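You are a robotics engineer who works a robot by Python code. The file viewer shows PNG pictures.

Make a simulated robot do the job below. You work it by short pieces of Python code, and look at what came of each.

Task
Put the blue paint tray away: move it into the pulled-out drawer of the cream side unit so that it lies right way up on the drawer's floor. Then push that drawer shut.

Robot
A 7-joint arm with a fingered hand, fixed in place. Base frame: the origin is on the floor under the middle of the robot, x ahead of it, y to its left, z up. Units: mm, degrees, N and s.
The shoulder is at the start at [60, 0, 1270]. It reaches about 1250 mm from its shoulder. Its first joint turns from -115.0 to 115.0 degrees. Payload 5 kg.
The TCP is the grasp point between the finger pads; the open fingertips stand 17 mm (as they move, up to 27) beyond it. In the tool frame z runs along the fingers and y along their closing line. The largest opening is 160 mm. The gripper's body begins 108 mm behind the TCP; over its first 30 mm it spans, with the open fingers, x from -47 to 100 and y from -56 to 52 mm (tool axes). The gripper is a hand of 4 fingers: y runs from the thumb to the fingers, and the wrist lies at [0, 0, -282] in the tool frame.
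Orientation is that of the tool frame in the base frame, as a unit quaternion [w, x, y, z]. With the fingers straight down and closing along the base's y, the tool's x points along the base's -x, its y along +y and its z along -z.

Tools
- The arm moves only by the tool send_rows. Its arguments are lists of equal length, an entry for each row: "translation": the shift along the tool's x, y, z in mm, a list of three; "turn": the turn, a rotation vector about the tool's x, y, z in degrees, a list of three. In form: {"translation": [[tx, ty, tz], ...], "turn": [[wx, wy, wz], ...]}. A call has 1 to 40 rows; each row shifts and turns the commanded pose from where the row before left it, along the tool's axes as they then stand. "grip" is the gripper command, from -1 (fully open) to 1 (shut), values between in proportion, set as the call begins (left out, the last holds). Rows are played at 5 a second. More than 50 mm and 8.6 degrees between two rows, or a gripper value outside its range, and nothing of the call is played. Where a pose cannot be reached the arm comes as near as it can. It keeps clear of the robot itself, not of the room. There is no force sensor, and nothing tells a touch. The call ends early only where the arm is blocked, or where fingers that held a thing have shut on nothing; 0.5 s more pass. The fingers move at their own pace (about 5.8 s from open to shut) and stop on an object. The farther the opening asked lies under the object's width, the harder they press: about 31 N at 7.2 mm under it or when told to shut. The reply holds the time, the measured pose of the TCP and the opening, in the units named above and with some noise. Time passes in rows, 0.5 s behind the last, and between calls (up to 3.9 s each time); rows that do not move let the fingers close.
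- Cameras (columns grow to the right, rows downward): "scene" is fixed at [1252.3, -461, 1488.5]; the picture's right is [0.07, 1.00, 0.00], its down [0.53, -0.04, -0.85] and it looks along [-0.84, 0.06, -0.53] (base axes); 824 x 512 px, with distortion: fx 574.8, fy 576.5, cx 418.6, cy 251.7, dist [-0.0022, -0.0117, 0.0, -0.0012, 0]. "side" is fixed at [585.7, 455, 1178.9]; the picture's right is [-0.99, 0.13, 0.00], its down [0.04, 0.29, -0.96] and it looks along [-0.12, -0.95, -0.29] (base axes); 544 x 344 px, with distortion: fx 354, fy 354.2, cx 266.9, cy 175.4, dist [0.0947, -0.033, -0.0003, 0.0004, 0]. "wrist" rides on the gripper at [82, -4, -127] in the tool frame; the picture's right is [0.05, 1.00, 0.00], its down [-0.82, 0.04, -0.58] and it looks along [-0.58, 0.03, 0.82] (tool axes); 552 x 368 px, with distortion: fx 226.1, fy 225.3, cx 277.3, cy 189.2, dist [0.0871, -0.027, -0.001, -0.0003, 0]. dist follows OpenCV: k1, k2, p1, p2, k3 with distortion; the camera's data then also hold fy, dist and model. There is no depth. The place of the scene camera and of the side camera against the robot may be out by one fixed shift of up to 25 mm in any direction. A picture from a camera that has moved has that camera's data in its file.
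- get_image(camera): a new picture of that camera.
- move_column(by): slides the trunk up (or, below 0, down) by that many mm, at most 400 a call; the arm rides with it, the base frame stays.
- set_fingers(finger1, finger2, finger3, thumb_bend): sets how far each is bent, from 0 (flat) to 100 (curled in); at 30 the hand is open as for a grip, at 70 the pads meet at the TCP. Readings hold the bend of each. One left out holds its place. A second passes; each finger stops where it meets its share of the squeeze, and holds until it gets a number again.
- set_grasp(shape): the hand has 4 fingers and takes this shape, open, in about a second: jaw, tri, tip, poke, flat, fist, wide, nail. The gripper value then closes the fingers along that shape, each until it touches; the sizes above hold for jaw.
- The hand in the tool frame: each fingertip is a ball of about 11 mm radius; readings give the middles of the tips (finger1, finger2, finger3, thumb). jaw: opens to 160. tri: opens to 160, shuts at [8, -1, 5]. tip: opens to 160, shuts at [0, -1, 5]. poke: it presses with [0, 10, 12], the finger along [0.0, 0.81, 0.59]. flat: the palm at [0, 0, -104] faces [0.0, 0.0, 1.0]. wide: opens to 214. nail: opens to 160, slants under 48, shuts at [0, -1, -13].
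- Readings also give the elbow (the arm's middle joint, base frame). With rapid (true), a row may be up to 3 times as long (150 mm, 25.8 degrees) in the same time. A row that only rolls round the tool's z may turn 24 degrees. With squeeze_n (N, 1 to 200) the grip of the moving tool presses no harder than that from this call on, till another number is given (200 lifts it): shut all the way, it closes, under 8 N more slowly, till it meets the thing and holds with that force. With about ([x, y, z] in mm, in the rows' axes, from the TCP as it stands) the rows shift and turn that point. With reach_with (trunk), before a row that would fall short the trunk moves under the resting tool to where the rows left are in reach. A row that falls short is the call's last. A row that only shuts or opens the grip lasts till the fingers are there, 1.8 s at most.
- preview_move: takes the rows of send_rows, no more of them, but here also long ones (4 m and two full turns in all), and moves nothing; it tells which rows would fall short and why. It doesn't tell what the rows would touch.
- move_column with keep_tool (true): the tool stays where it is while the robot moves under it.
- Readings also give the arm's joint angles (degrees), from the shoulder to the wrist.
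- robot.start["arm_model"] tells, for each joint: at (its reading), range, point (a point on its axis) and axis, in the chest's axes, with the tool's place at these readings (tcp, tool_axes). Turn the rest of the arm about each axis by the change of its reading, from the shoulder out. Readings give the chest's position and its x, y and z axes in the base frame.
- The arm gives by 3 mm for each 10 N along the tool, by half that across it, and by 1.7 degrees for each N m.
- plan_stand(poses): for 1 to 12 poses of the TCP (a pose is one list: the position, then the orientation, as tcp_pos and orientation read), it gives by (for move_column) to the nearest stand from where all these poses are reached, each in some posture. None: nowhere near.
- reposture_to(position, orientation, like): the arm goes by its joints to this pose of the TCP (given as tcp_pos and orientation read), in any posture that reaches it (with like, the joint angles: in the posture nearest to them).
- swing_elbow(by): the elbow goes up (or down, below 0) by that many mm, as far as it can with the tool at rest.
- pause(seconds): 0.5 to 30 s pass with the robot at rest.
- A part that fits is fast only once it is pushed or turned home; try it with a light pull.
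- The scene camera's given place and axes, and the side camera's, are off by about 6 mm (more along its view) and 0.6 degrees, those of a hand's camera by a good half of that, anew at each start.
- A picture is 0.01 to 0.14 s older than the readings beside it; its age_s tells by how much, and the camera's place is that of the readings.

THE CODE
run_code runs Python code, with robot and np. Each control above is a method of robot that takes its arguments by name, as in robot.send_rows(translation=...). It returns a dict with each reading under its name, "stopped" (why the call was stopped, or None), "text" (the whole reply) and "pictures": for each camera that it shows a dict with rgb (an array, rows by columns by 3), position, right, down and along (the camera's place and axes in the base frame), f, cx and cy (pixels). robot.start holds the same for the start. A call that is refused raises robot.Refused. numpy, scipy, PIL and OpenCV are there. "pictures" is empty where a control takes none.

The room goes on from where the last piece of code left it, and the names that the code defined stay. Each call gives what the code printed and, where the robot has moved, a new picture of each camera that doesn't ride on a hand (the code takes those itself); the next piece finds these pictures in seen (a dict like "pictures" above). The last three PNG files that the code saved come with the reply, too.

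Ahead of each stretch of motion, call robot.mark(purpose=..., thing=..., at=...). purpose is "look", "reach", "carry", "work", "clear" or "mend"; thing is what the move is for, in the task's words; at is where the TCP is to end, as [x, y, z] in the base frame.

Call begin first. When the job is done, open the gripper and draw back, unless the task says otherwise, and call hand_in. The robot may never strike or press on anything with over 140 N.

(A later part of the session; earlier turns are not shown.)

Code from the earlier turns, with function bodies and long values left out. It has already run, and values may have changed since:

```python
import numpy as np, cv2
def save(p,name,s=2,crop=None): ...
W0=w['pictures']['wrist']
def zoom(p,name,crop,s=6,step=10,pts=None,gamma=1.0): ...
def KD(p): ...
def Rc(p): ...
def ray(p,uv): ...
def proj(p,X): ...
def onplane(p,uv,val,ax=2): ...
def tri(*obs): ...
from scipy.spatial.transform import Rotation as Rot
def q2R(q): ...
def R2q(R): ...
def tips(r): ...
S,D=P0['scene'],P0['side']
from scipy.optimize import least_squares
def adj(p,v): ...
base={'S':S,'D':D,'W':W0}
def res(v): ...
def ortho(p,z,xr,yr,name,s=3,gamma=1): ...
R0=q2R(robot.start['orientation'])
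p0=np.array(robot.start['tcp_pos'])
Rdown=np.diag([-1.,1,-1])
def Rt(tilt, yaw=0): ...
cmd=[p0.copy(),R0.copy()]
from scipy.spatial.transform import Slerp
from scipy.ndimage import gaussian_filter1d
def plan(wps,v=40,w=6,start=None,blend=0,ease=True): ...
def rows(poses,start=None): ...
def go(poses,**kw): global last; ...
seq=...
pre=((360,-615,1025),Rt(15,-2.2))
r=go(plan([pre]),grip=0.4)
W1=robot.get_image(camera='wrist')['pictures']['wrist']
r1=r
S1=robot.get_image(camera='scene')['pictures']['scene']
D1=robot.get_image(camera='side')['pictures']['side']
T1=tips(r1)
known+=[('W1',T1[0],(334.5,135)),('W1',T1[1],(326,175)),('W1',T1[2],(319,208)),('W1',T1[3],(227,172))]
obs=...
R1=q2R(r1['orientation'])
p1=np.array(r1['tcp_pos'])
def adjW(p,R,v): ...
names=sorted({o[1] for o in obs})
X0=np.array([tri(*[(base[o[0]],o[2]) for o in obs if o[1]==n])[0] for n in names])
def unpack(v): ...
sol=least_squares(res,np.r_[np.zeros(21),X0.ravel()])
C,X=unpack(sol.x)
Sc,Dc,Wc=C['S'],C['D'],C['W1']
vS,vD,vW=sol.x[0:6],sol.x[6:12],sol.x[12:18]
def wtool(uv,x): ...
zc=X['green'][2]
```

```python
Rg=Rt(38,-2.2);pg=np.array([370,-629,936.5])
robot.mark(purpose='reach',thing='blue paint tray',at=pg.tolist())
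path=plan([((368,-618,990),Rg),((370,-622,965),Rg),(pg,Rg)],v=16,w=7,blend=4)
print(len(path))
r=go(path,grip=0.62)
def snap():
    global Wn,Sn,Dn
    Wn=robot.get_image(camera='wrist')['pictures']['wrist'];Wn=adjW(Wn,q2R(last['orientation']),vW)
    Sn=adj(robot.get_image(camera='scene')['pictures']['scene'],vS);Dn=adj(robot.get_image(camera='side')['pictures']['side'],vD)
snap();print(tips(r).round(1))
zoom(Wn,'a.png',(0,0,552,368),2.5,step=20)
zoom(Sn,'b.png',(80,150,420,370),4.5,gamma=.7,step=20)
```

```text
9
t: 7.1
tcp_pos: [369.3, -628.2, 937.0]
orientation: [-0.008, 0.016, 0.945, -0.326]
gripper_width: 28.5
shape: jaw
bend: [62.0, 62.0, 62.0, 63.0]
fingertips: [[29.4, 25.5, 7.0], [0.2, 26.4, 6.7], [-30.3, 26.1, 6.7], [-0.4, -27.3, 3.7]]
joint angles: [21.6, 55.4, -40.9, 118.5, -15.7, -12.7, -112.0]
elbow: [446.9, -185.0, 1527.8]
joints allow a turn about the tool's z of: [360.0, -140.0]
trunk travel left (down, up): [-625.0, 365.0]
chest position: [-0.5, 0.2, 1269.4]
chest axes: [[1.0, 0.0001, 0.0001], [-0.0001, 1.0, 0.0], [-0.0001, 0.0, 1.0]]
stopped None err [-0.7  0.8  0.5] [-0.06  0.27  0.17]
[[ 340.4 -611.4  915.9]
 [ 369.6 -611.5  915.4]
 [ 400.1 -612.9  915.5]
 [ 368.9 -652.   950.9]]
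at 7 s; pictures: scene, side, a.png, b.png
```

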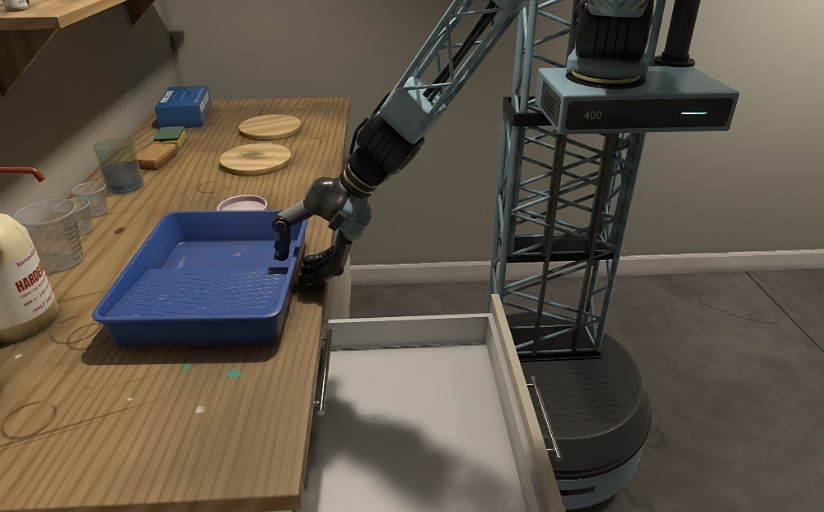

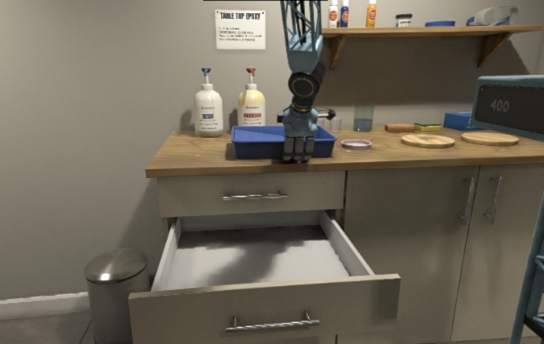

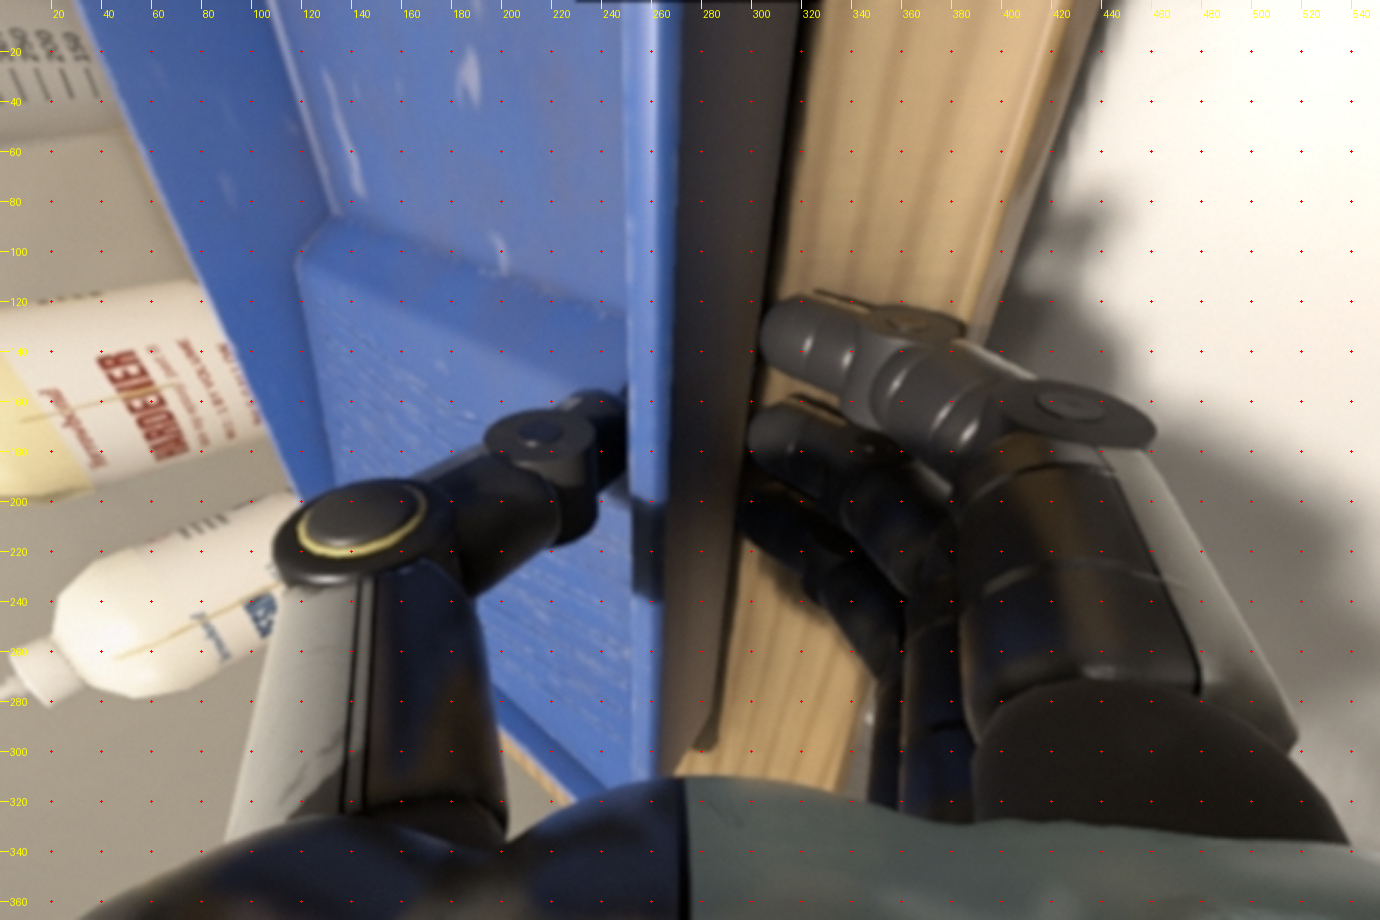

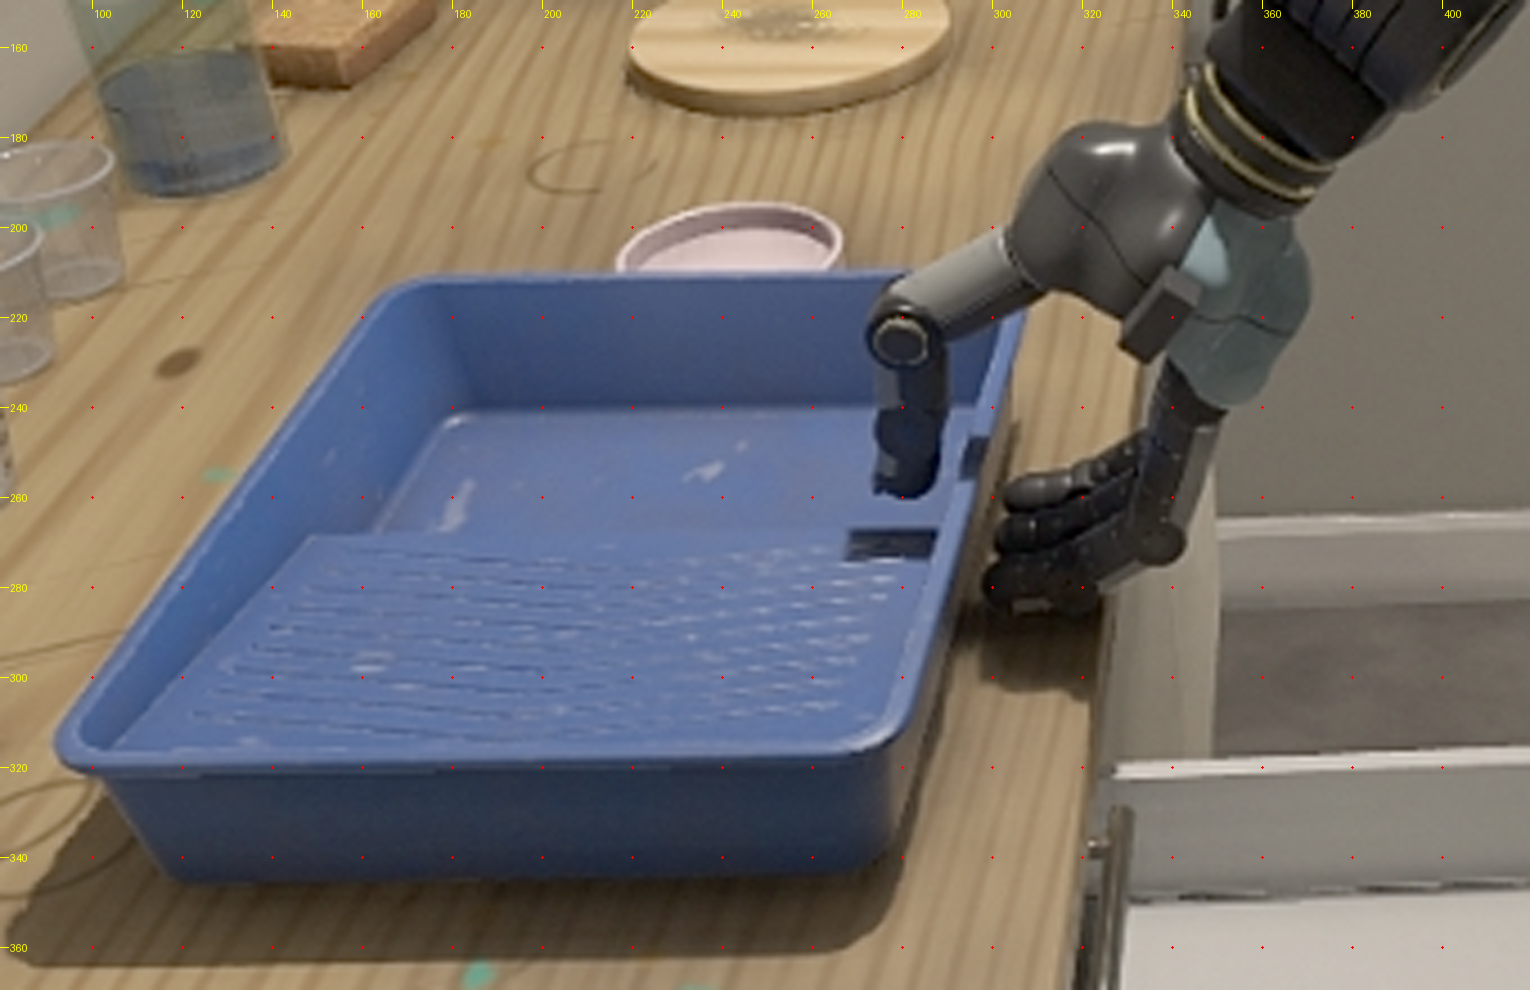

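```python
Wg=Wn;rg=last
r=go([(cmd[0],cmd[1])],grip=1)
snap();print(tips(r).round(1))
zoom(Wn,'a.png',(0,0,552,368),2.5,step=20)
zoom(Sn,'b.png',(80,150,420,370),4.5,gamma=.7,step=20)
```

```text
t: 8.8
tcp_pos: [369.8, -629.9, 935.8]
orientation: [-0.007, 0.015, 0.946, -0.323]
gripper_width: 7.7
shape: jaw
bend: [70.0, 70.0, 70.0, 68.0]
fingertips: [[30.5, 10.7, 5.1], [0.5, 11.0, 4.8], [-30.3, 11.1, 6.3], [-0.2, -12.7, 0.4]]
joint angles: [22.0, 55.1, -40.5, 118.3, -16.1, -12.3, -112.1]
elbow: [447.8, -185.9, 1528.3]
joints allow a turn about the tool's z of: [360.0, -140.0]
trunk travel left (down, up): [-625.0, 365.0]
chest position: [-0.3, -0.1, 1269.4]
chest axes: [[1.0, 0.0, -0.0001], [0.0, 1.0, 0.0002], [0.0001, -0.0002, 1.0]]
stopped None err [-0.2 -0.9 -0.7] [0.3  0.19 0.31]
[[ 339.5 -623.6  925.3]
 [ 369.5 -624.1  925.3]
 [ 400.2 -626.   923.9]
 [ 369.7 -640.2  943.3]]
at 9 s; pictures: scene, side, a.png, b.png
```

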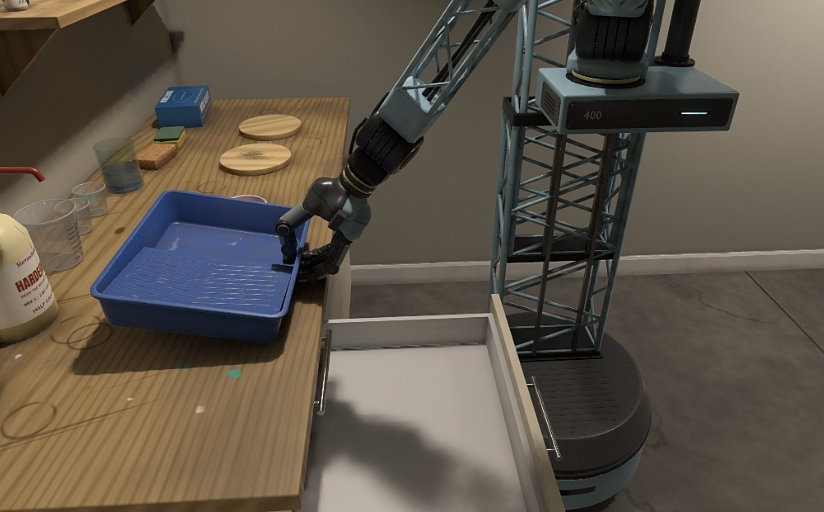

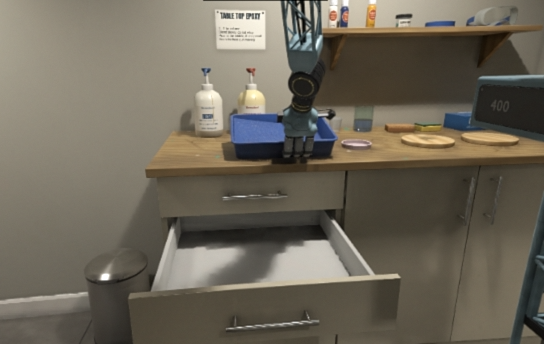

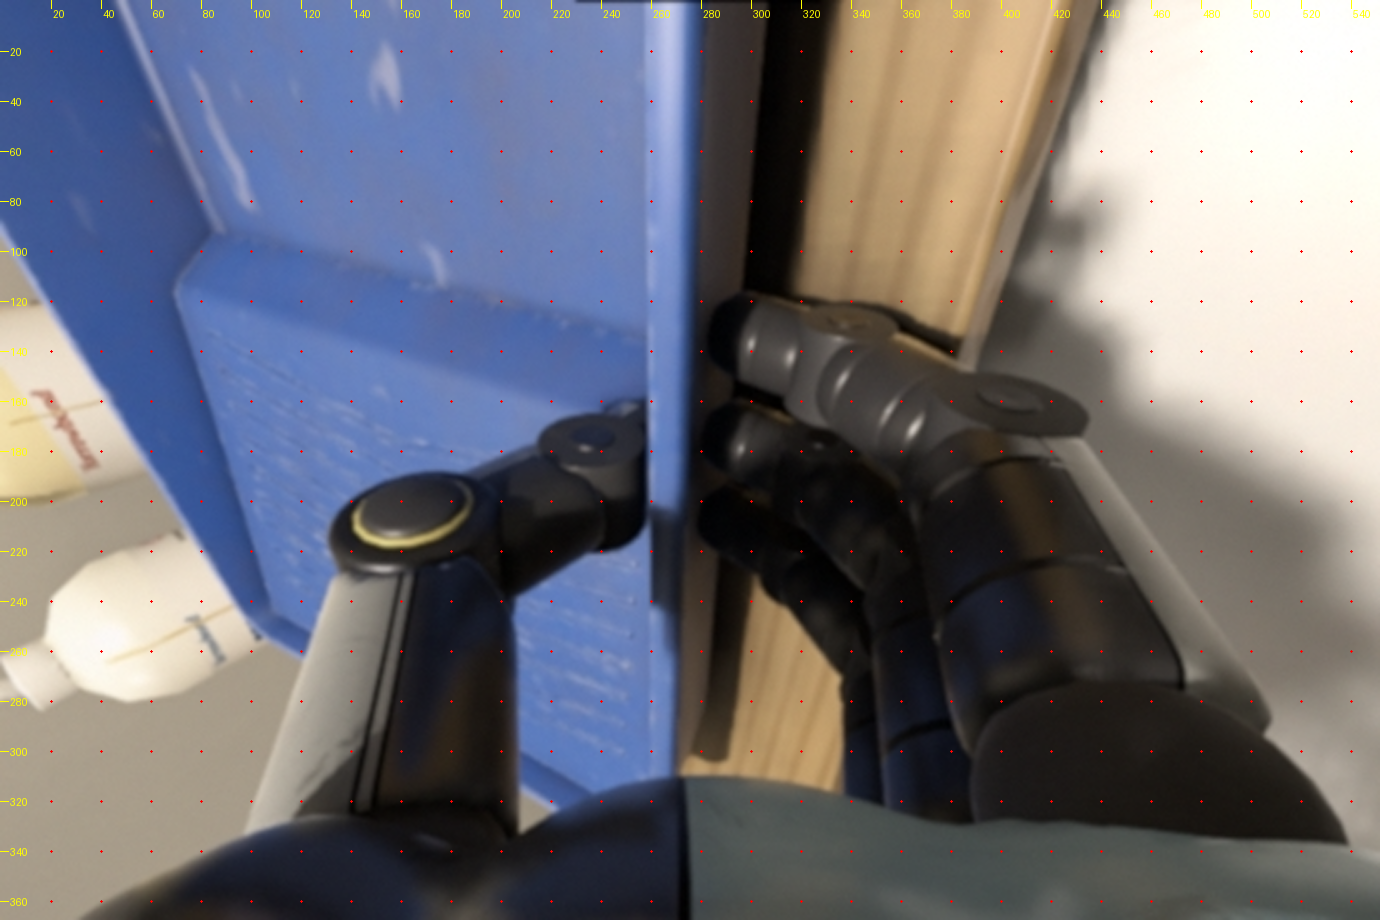

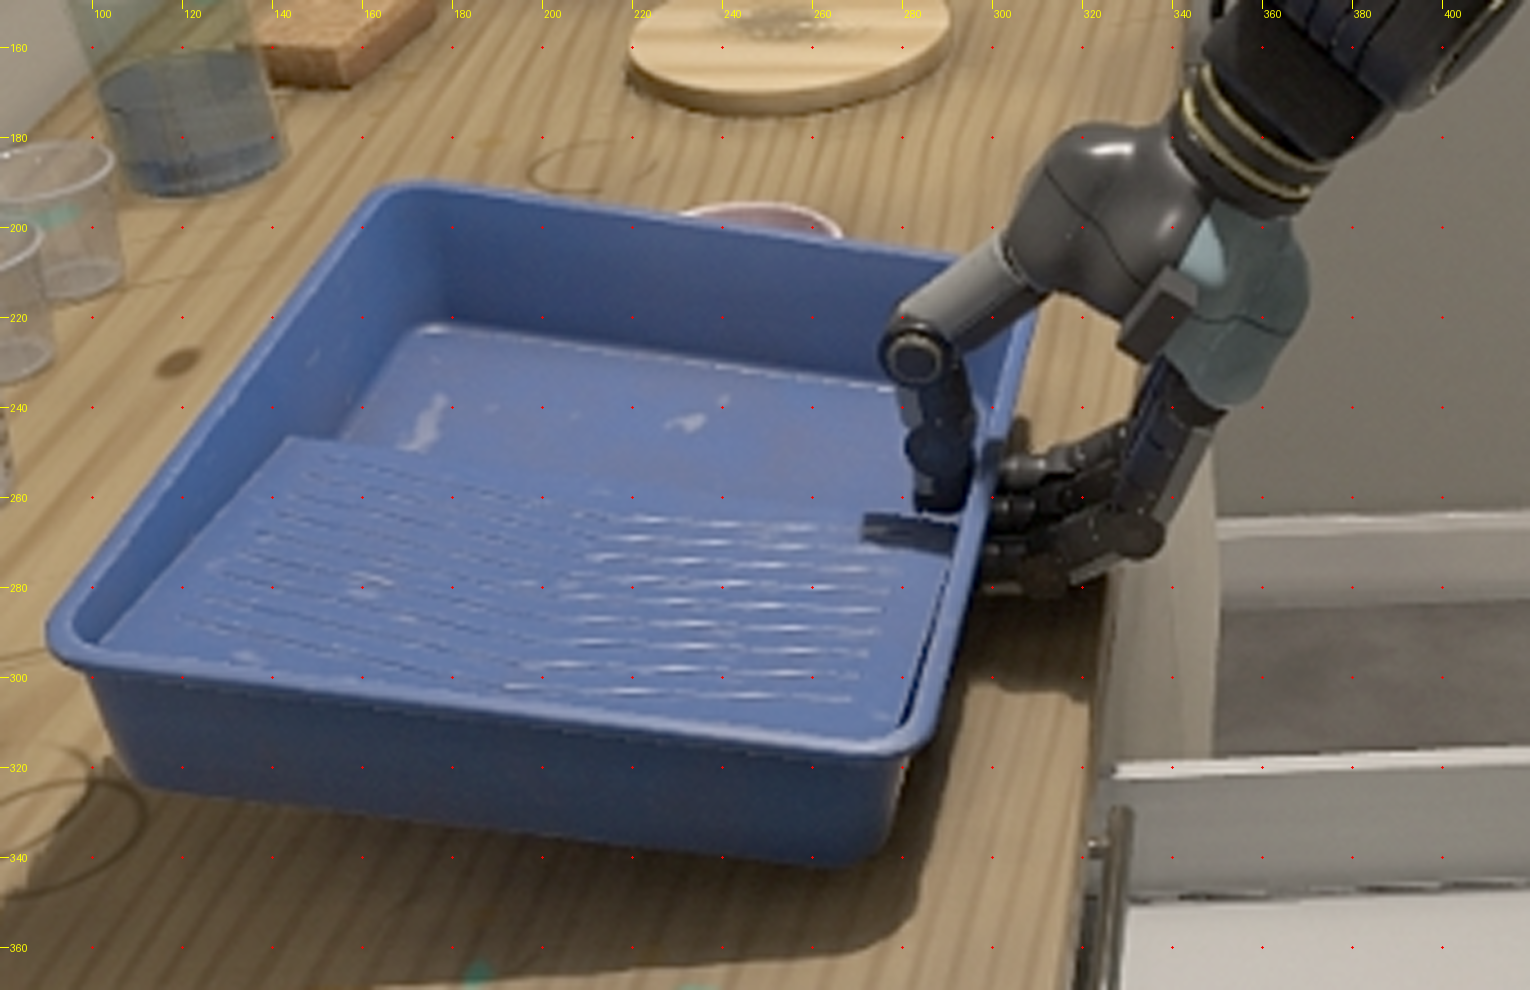

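```python
Wclosed=Wn;Sclosed=Sn;rclosed=last
robot.mark(purpose='carry',thing='blue paint tray',at=[378,-610,995])
r=go(plan([((370,-629,960),Rt(35,-2.2)),((378,-610,995),Rt(30,-2))],v=14,w=3,blend=4))
snap()
# tray model (tray frame: origin at the middle of its underside)
def rrect(a,b,rad,z,n=8,m=14):
    pts=[]
    cs=[(a-rad,b-rad,0),(-a+rad,b-rad,90),(-a+rad,-b+rad,180),(a-rad,-b+rad,270)]
    arcs=[[(cx+rad*np.cos(np.radians(t)),cy+rad*np.sin(np.radians(t)),z) for t in np.linspace(t0,t0+90,n)] for cx,cy,t0 in cs]
    for i in range(4):
        pts+=arcs[i];pts+=list(np.linspace(arcs[i][-1],arcs[(i+1)%4][0],m)[1:-1])
    return np.array(pts)
RIM=rrect(170,139.5,28,63.5);BOT=rrect(153,122,14,0)
Rtr0=Rot.from_euler('z',-2.3,degrees=True).as_matrix();ptr0=np.array([395,-758.7,899.5])
def tw(P,p,R): return P@R.T+p
M=np.r_[RIM,BOT]
zoom(Sc,'a.png',(80,150,420,370),4.5,gamma=.7,step=20,pts=proj(Sc,tw(M,ptr0,Rtr0)))
# predicted hold: turned 8.5 deg about the pinch
Q=Rot.from_rotvec(np.radians(-8.5)*Rtr0[:,0]).as_matrix();piv=np.array([370,-632,934.])
pc,Rcl=np.array(rclosed['tcp_pos']),q2R(rclosed['orientation'])
hold=[Rcl.T@(piv+Q@(ptr0-piv)-pc),Rcl.T@Q@Rtr0]
def traypose(p,R): return p+R@hold[0],R@hold[1]
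def meas(): return np.array(last['tcp_pos']),q2R(last['orientation'])
tp=traypose(*meas())
zoom(Sn,'b.png',(80,130,420,350),4.5,gamma=.7,step=20,pts=proj(Sn,tw(M,*tp)))
zoom(Dn,'c.png',(210,80,360,180),9,gamma=.7,pts=proj(Dn,tw(M,*tp)))
```

```text
t: 10.7
tcp_pos: [378.2, -609.5, 994.8]
orientation: [-0.006, 0.018, 0.967, -0.254]
gripper_width: 6.5
shape: jaw
bend: [70.0, 70.0, 70.0, 68.0]
fingertips: [[30.5, 10.7, 5.1], [0.2, 11.1, 5.7], [-30.3, 11.1, 6.3], [0.1, -11.7, 2.5]]
joint angles: [32.3, 41.3, -28.4, 117.5, -24.3, 2.1, -114.4]
elbow: [349.7, -211.4, 1620.9]
joints allow a turn about the tool's z of: [360.0, -110.0]
trunk travel left (down, up): [-625.0, 365.0]
chest position: [1.2, 0.6, 1270.3]
chest axes: [[1.0, 0.0, 0.0001], [0.0, 1.0, 0.0005], [-0.0001, -0.0005, 1.0]]
stopped None err [ 0.2  0.5 -0.2] [ 0.57  0.12 -0.17]
at 11 s; pictures: scene, side, a.png, b.png, c.png
```

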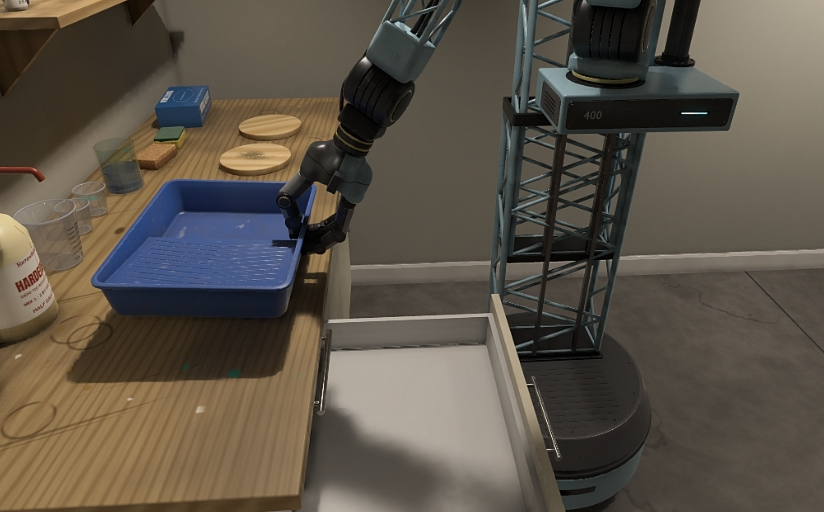

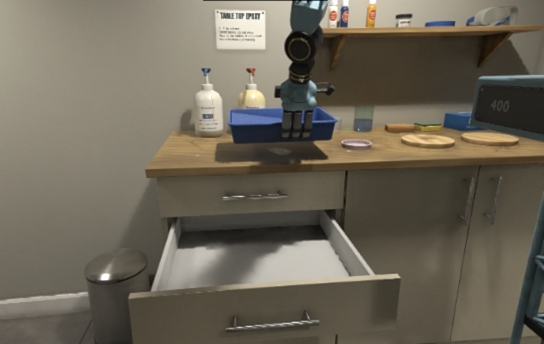

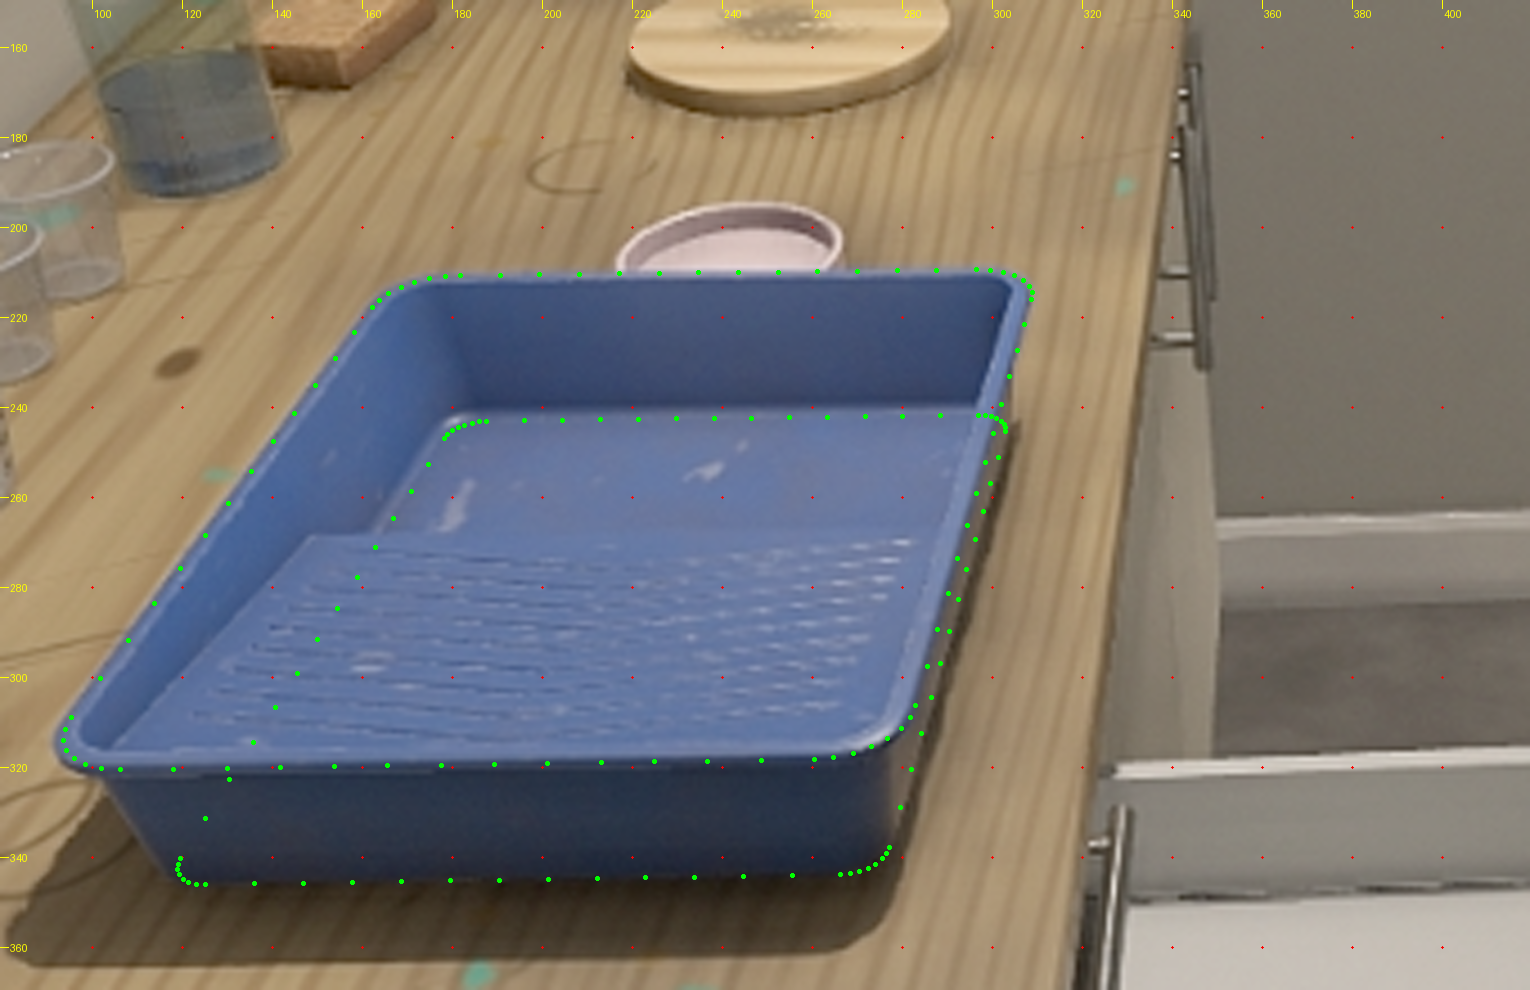

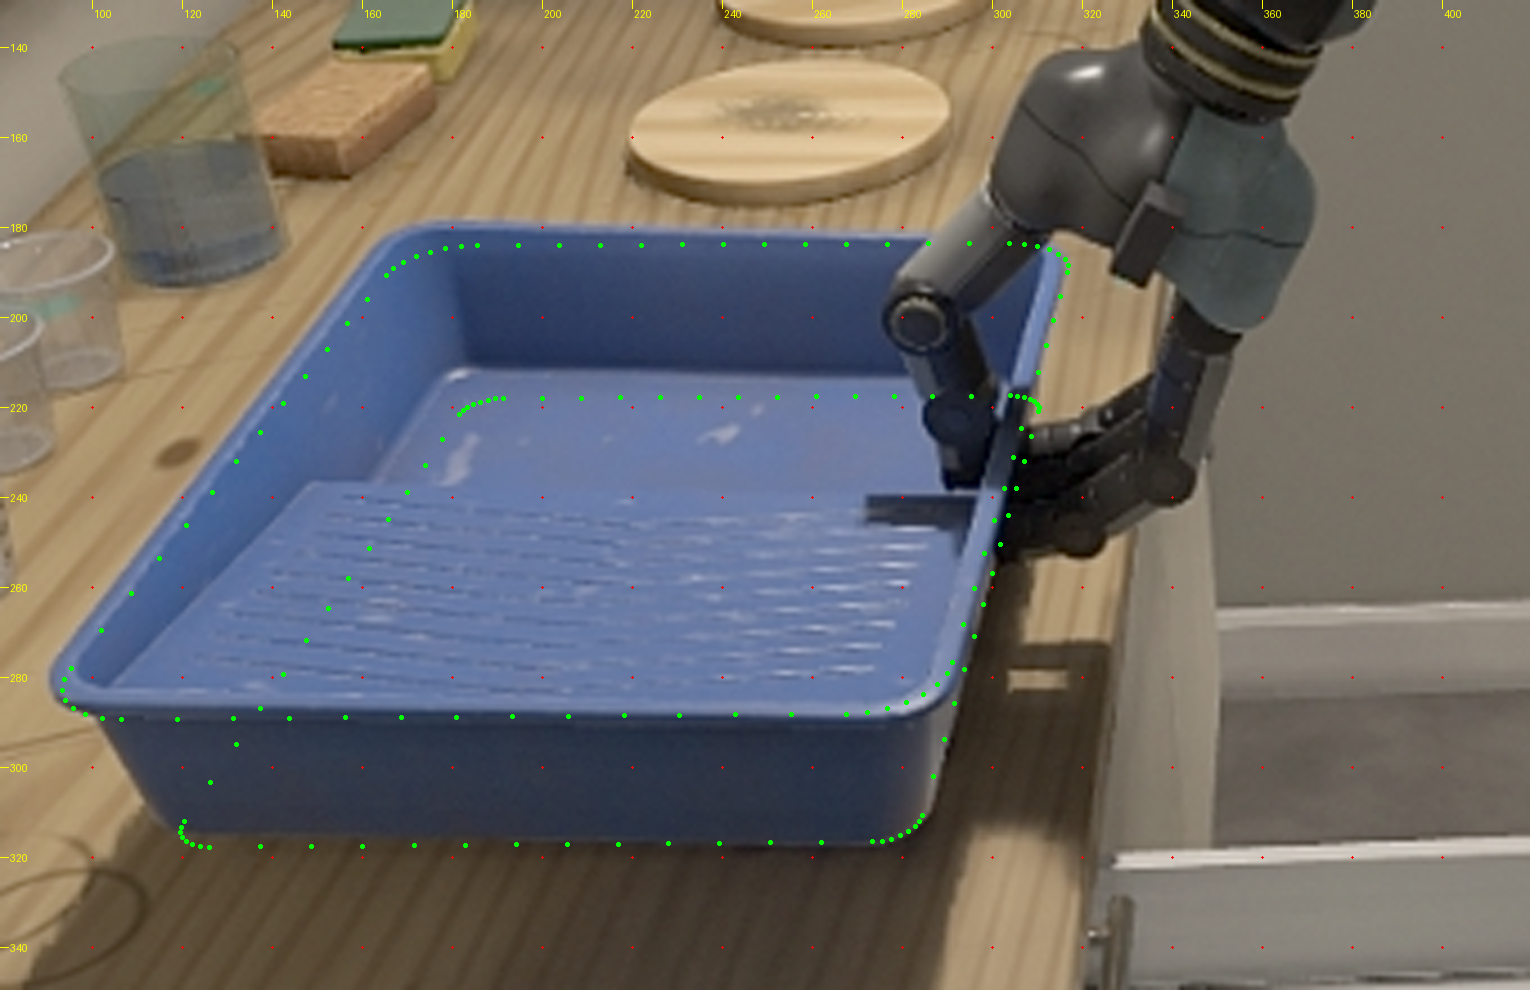

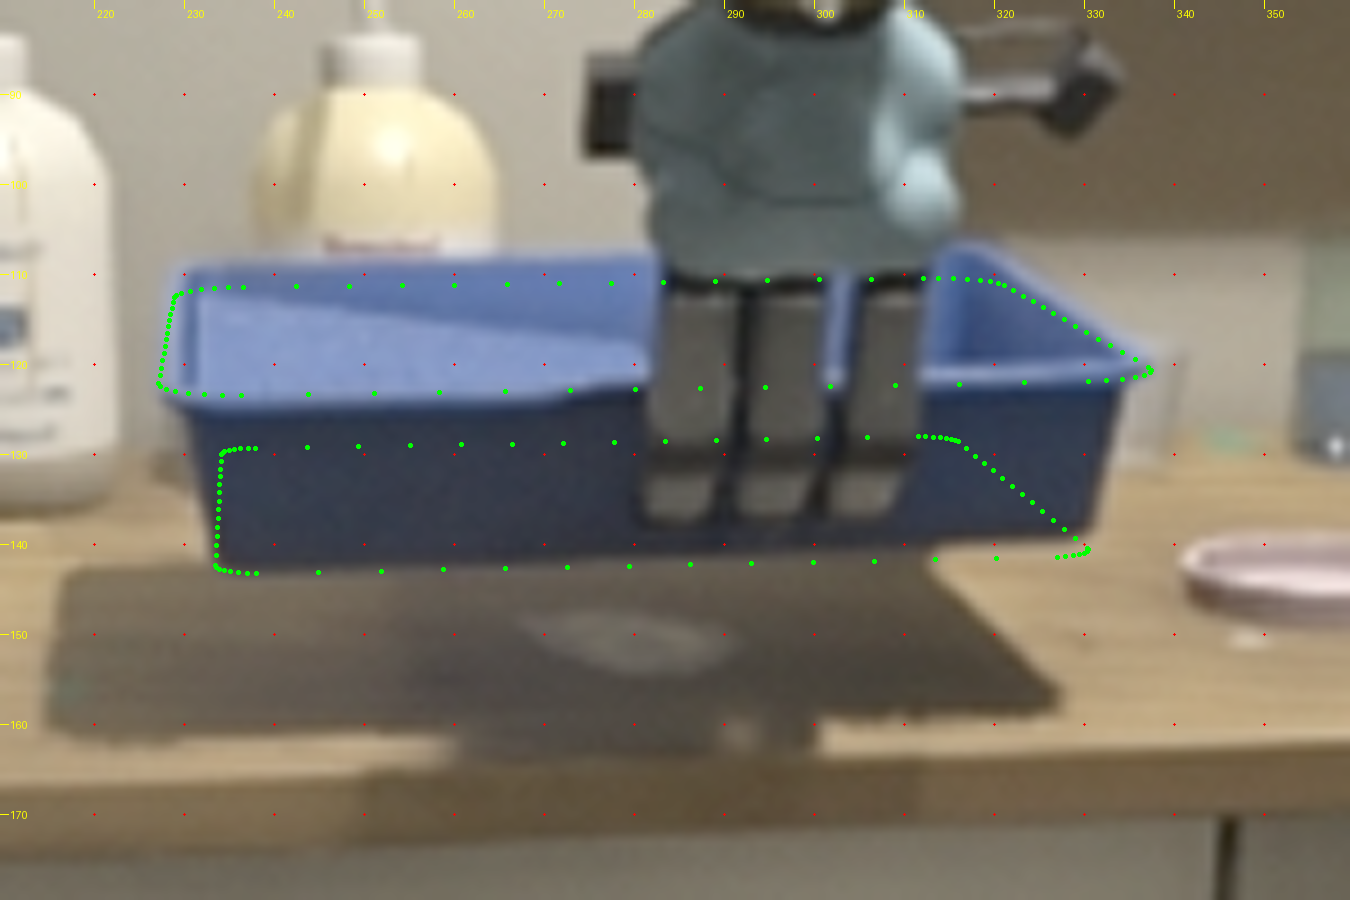

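```python
RIM=rrect(170,140,27,63.5);M=np.r_[RIM,BOT]
pm,Rm=meas();tp=traypose(pm,Rm)
Q=Rot.from_rotvec(np.radians([-1.4,0.75,0.1])).as_matrix()
tp=(pm+Q@(tp[0]-pm)+np.array([0,-1.8,1.5]),Q@tp[1])
hold[:]=[Rm.T@(tp[0]-pm),Rm.T@tp[1]]
print(tp[0],Rot.from_matrix(tp[1]).as_euler('xyz',degrees=True))
zoom(Sn,'b.png',(80,130,420,350),4.5,gamma=.7,step=20,pts=proj(Sn,tw(M,*tp)))
zoom(Dn,'c.png',(210,80,360,180),9,gamma=.7,pts=proj(Dn,tw(M,*tp)))
Rlev=hold[1].T  # tool orientation that puts the tray level and square
print('level tool',Rot.from_matrix(Rlev@Rdown.T).as_euler('xyz',degrees=True),'tray from tcp',Rlev@hold[0])
for z in (605,610,615,620):
    print(z,[onplane(Sc,uv,z).round(0) for uv in [(332,350),(485.5,344),(527,511)]],[onplane(Dc,uv,z).round(0) for uv in [(319.5,224.5),(350,275),(181,231.5)]],[onplane(C['W'],uv,z).round(0) for uv in [(20,75.5)]])
for z in (690,695,700):
    print(z,[onplane(Sc,uv,z).round(0) for uv in [(330,322.3),(487.5,316.3)]],[onplane(Dc,uv,z).round(0) for uv in [(331,220),(370.5,274.5),(174,228),(156,290.5)]])
boxes={'counter':((-700,-1200,870),(820,-578,900)),'upper':((203,-1100,724),(800,-608,870)),'uhandle':((398,-610,791),(602,-572,805)),
'panel':((203,-237,570),(800,-217,723)),'fwall':((238,-250,600),(768,-236,696)),'s1':((236,-750,600),(250,-236,696)),'s2':((754,-750,600),(768,-236,696)),'back':((238,-750,600),(768,-735,696)),'floor':((238,-750,600),(768,-236,615))}
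def sd(P,b):
    lo,hi=np.array(b[0]),np.array(b[1]);q=np.maximum(lo-P,P-hi)
    return np.linalg.norm(np.maximum(q,0),axis=1)+np.minimum(q.max(1),0)
def chain(ps,rad): return [np.r_[x,rad] for a,b in zip(ps[:-1],ps[1:]) for x in np.linspace(a,b,6)]
def handpts(op=0):
    k=op/48
    H=[]
    for x in(-30,0,30): H+=chain([(x,38,-108),(x,51+10*k,-50),(x,31+20*k,-12),(x,11+24*k,6)],13)
    H+=chain([(0,-38,-108),(0,-55-10*k,-52),(0,-27-18*k,-18),(0,-13-23*k,4)],15)
    for x in(-40,40):
        for y in(-42,42): H+=chain([(x,y,-115),(x,y,-155)],16)
    H+=chain([(0,0,-180),(0,0,-215)],36)+chain([(0,0,-250),(0,0,-282)],62)+[np.array([85,-4,-130,22])]
    return np.array(H)
def clear(poses,tray=True,op=0,bx=None):
    H=handpts(op);bx=bx or boxes
    for p,R in poses:
        h={k:(sd(tw(H[:,:3],p,R),b)-H[:,3]).min() for k,b in bx.items()};kh=min(h,key=h.get)
        s=f'{np.round(p)} hand {kh} {h[kh]:.0f}'
        if tray:
            P=tw(np.r_[M,(RIM+BOT)/2],*traypose(p,R));t={k:sd(P,b).min() for k,b in bx.items()};kt=sorted(t,key=t.get)[:2];s+=' tray '+' '.join(f'{k} {t[k]:.0f}' for k in kt)
        print(s)
def dip(a): return Rot.from_euler('x',a,degrees=True).as_matrix()@Rlev
pathA=plan([((470,-310,995),dip(0)),((476,-272,945),dip(2)),((476,-280,800),dip(9))],v=30,w=3,blend=14)
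clear(pathA);print(robot.preview_move(**rows(pathA))['text'])
```

```text
[ 402.48537011 -740.8951595   963.06084035] [-1.66221665  0.6855212  -2.51696295]
level tool [-27.77918111  -0.55439677   0.331216  ] tray from tcp [  30.4097688  -129.23694176  -35.14114743]
605 [array([ 238., -599.,  605.]), array([ 240., -245.,  605.]), array([ 665., -244.,  605.])] [array([ 240., -755.,  605.]), array([ 243., -414.,  605.]), array([ 758., -764.,  605.])] [array([ 760., -697.,  605.])]
610 [array([ 243., -598.,  610.]), array([ 246., -246.,  610.]), array([ 669., -246.,  610.])] [array([ 243., -744.,  610.]), array([ 246., -407.,  610.]), array([ 756., -753.,  610.])] [array([ 759., -692.,  610.])]
615 [array([ 249., -597.,  615.]), array([ 251., -247.,  615.]), array([ 672., -247.,  615.])] [array([ 246., -734.,  615.]), array([ 249., -399.,  615.]), array([ 755., -743.,  615.])] [array([ 758., -687.,  615.])]
620 [array([ 255., -596.,  620.]), array([ 257., -249.,  620.]), array([ 675., -248.,  620.])] [array([ 249., -724.,  620.]), array([ 252., -392.,  620.]), array([ 753., -732.,  620.])] [array([ 757., -682.,  620.])]
690 [array([ 243., -596.,  690.]), array([ 245., -247.,  690.])] [array([ 243., -608.,  690.]), array([ 243., -284.,  690.]), array([ 758., -615.,  690.]), array([ 757., -286.,  690.])]
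695 [array([ 250., -595.,  695.]), array([ 251., -248.,  695.])] [array([ 247., -597.,  695.]), array([ 246., -277.,  695.]), array([ 756., -604.,  695.]), array([ 755., -278.,  695.])]
700 [array([ 256., -594.,  700.]), array([ 257., -249.,  700.])] [array([ 250., -586.,  700.]), array([ 250., -269.,  700.]), array([ 755., -593.,  700.]), array([ 754., -271.,  700.])]
[ 381. -601.  995.] hand counter 71 tray counter 59 upper 89
[ 387. -582.  995.] hand counter 71 tray counter 59 upper 89
[ 395. -555.  995.] hand counter 76 tray counter 59 upper 90
[ 404. -527.  995.] hand counter 89 tray counter 60 upper 91
[ 412. -499.  995.] hand counter 103 tray counter 61 upper 91
[ 421. -471.  995.] hand counter 120 tray counter 61 upper 92
[ 429. -444.  995.] hand counter 141 tray counter 61 upper 92
[ 438. -416.  995.] hand counter 163 tray counter 62 upper 92
[ 446. -388.  995.] hand counter 187 tray counter 61 upper 92
[ 455. -360.  995.] hand counter 211 tray counter 61 upper 91
[ 463. -333.  995.] hand counter 236 tray counter 60 upper 93
[ 470. -308.  988.] hand panel 249 tray counter 56 upper 96
[ 473. -289.  968.] hand panel 226 tray counter 47 upper 89
[ 475. -276.  944.] hand panel 200 tray counter 53 upper 88
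[ 476. -274.  916.] hand panel 172 tray counter 44 uhandle 78
[ 476. -275.  887.] hand panel 144 tray counter 32 uhandle 56
[ 476. -277.  858.] hand panel 116 tray counter 33 uhandle 43
[ 476. -278.  829.] hand panel 89 tray uhandle 28 counter 57
[ 476. -279.  810.] hand panel 71 tray uhandle 22 upper 58
[ 476. -280.  800.] hand panel 63 tray uhandle 22 upper 58
every row is in reach
fingertips at the last pose, as now bent (base frame): [[447.0, -272.0, 792.0], [477.0, -272.0, 791.0], [507.0, -272.0, 791.0], [477.0, -292.0, 802.0]]
at 11 s; pictures: scene, side, b.png, c.png
```

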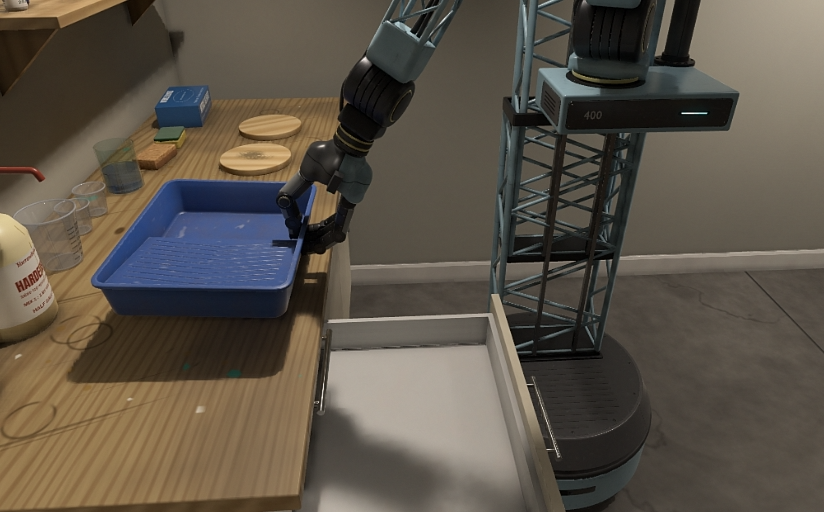

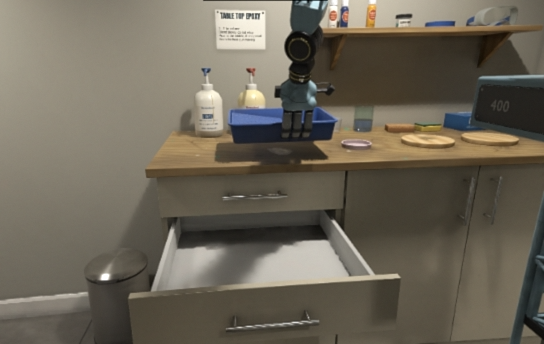

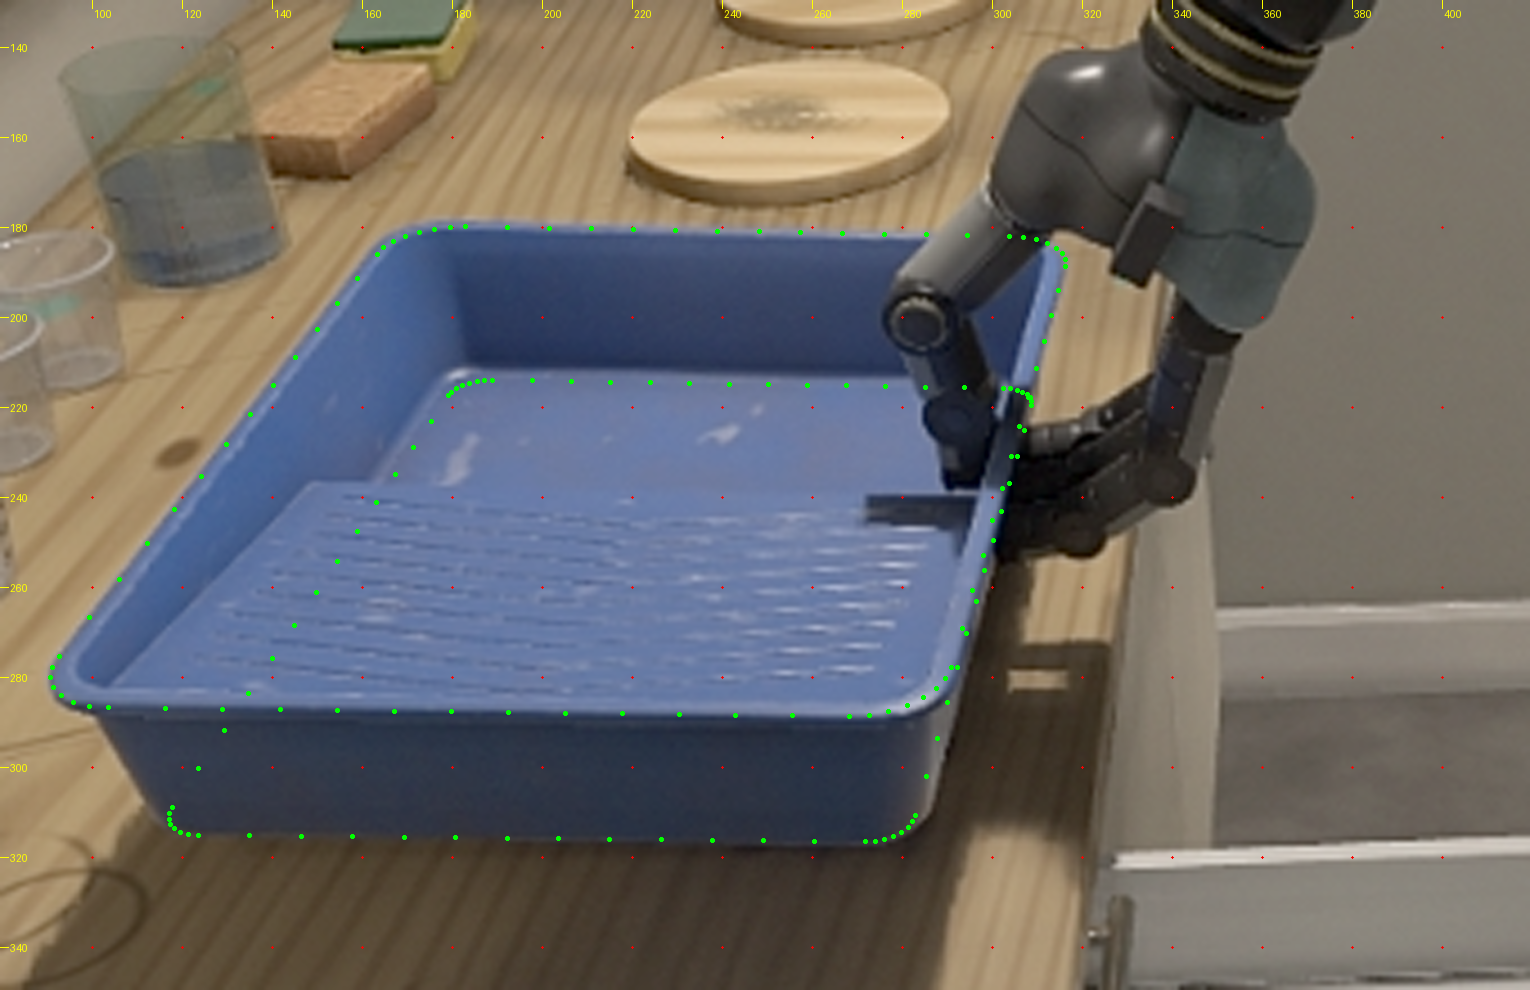

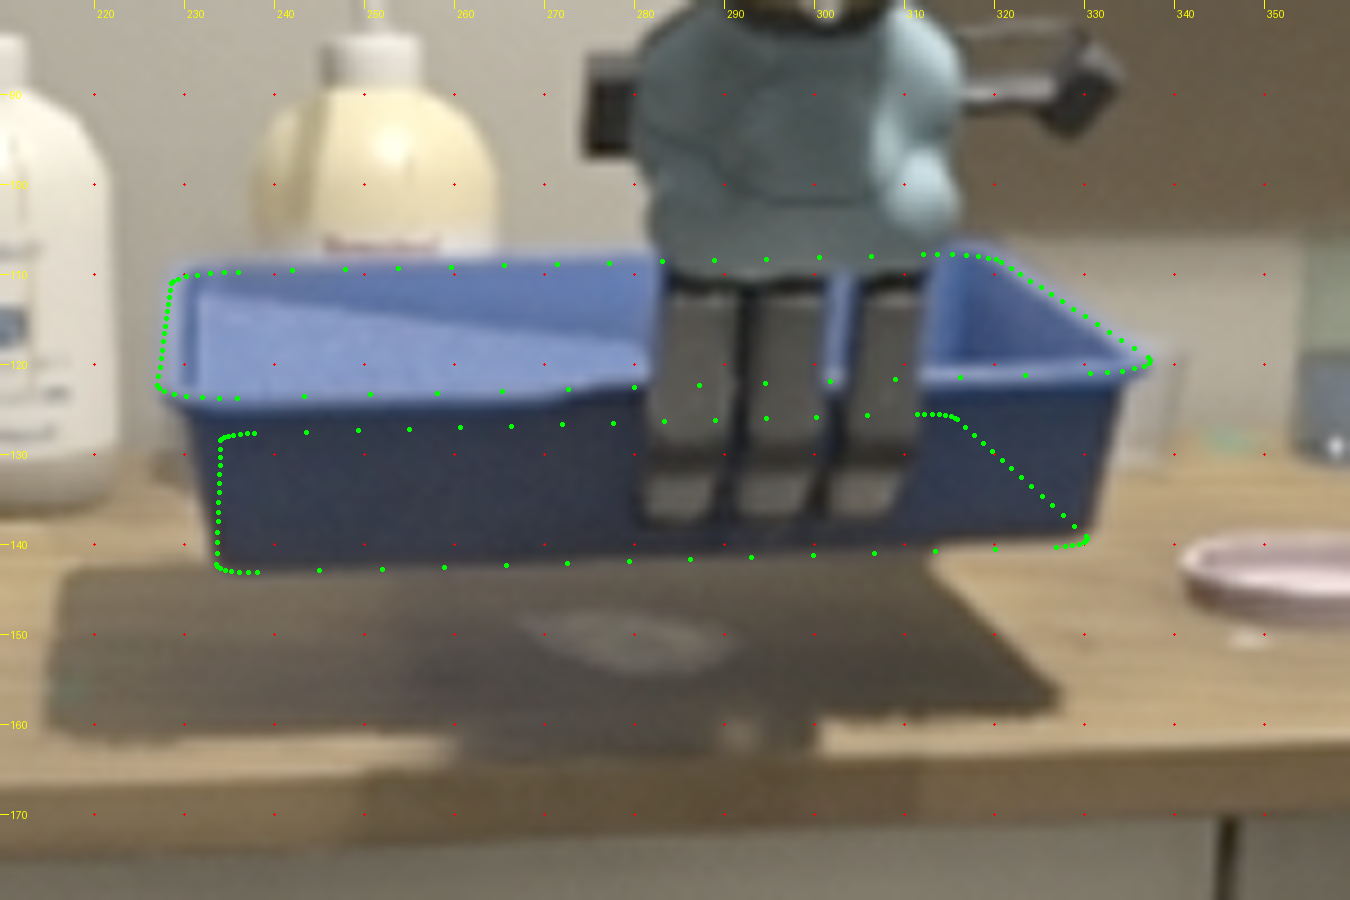

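```python
Wlift=Wn
robot.mark(purpose='carry',thing='blue paint tray',at=[472,-280,790])
pathA=plan([((466,-315,990),dip(0)),((472,-275,940),dip(2)),((472,-280,790),dip(9))],v=30,w=3,blend=14)
r=go(pathA);snap()
tp=traypose(*meas())
zoom(Wn,'a.png',(0,0,552,368),2.5,step=20,pts=proj(Wn,tw(M,*tp)))
zoom(Sn,'b.png',(270,240,610,512),4.5,gamma=.7,step=20,pts=proj(Sn,tw(M,*tp)))
zoom(Dn,'c.png',(120,140,410,344),5,gamma=.7,pts=proj(Dn,tw(M,*tp)))
```

```text
t: 15.5
tcp_pos: [471.1, -279.2, 789.4]
orientation: [0.003, -0.001, 0.986, -0.164]
gripper_width: 6.3
shape: jaw
bend: [70.0, 70.0, 71.0, 68.0]
fingertips: [[30.0, 10.0, 5.6], [0.5, 9.7, 4.8], [-30.6, 9.8, 5.1], [0.5, -13.3, 2.2]]
joint angles: [3.5, 58.7, -22.1, 128.2, -3.5, -10.3, -101.1]
elbow: [504.3, -41.4, 1495.3]
joints allow a turn about the tool's z of: [360.0, -160.0]
trunk travel left (down, up): [-626.0, 364.0]
chest position: [-1.0, -0.6, 1270.7]
chest axes: [[1.0, 0.0, -0.0001], [0.0, 1.0, 0.0002], [0.0001, -0.0002, 1.0]]
stopped None err [-0.9  0.8 -0.6] [-0.11  0.28 -0.07]
at 15 s; pictures: scene, side, a.png, b.png, c.png
```

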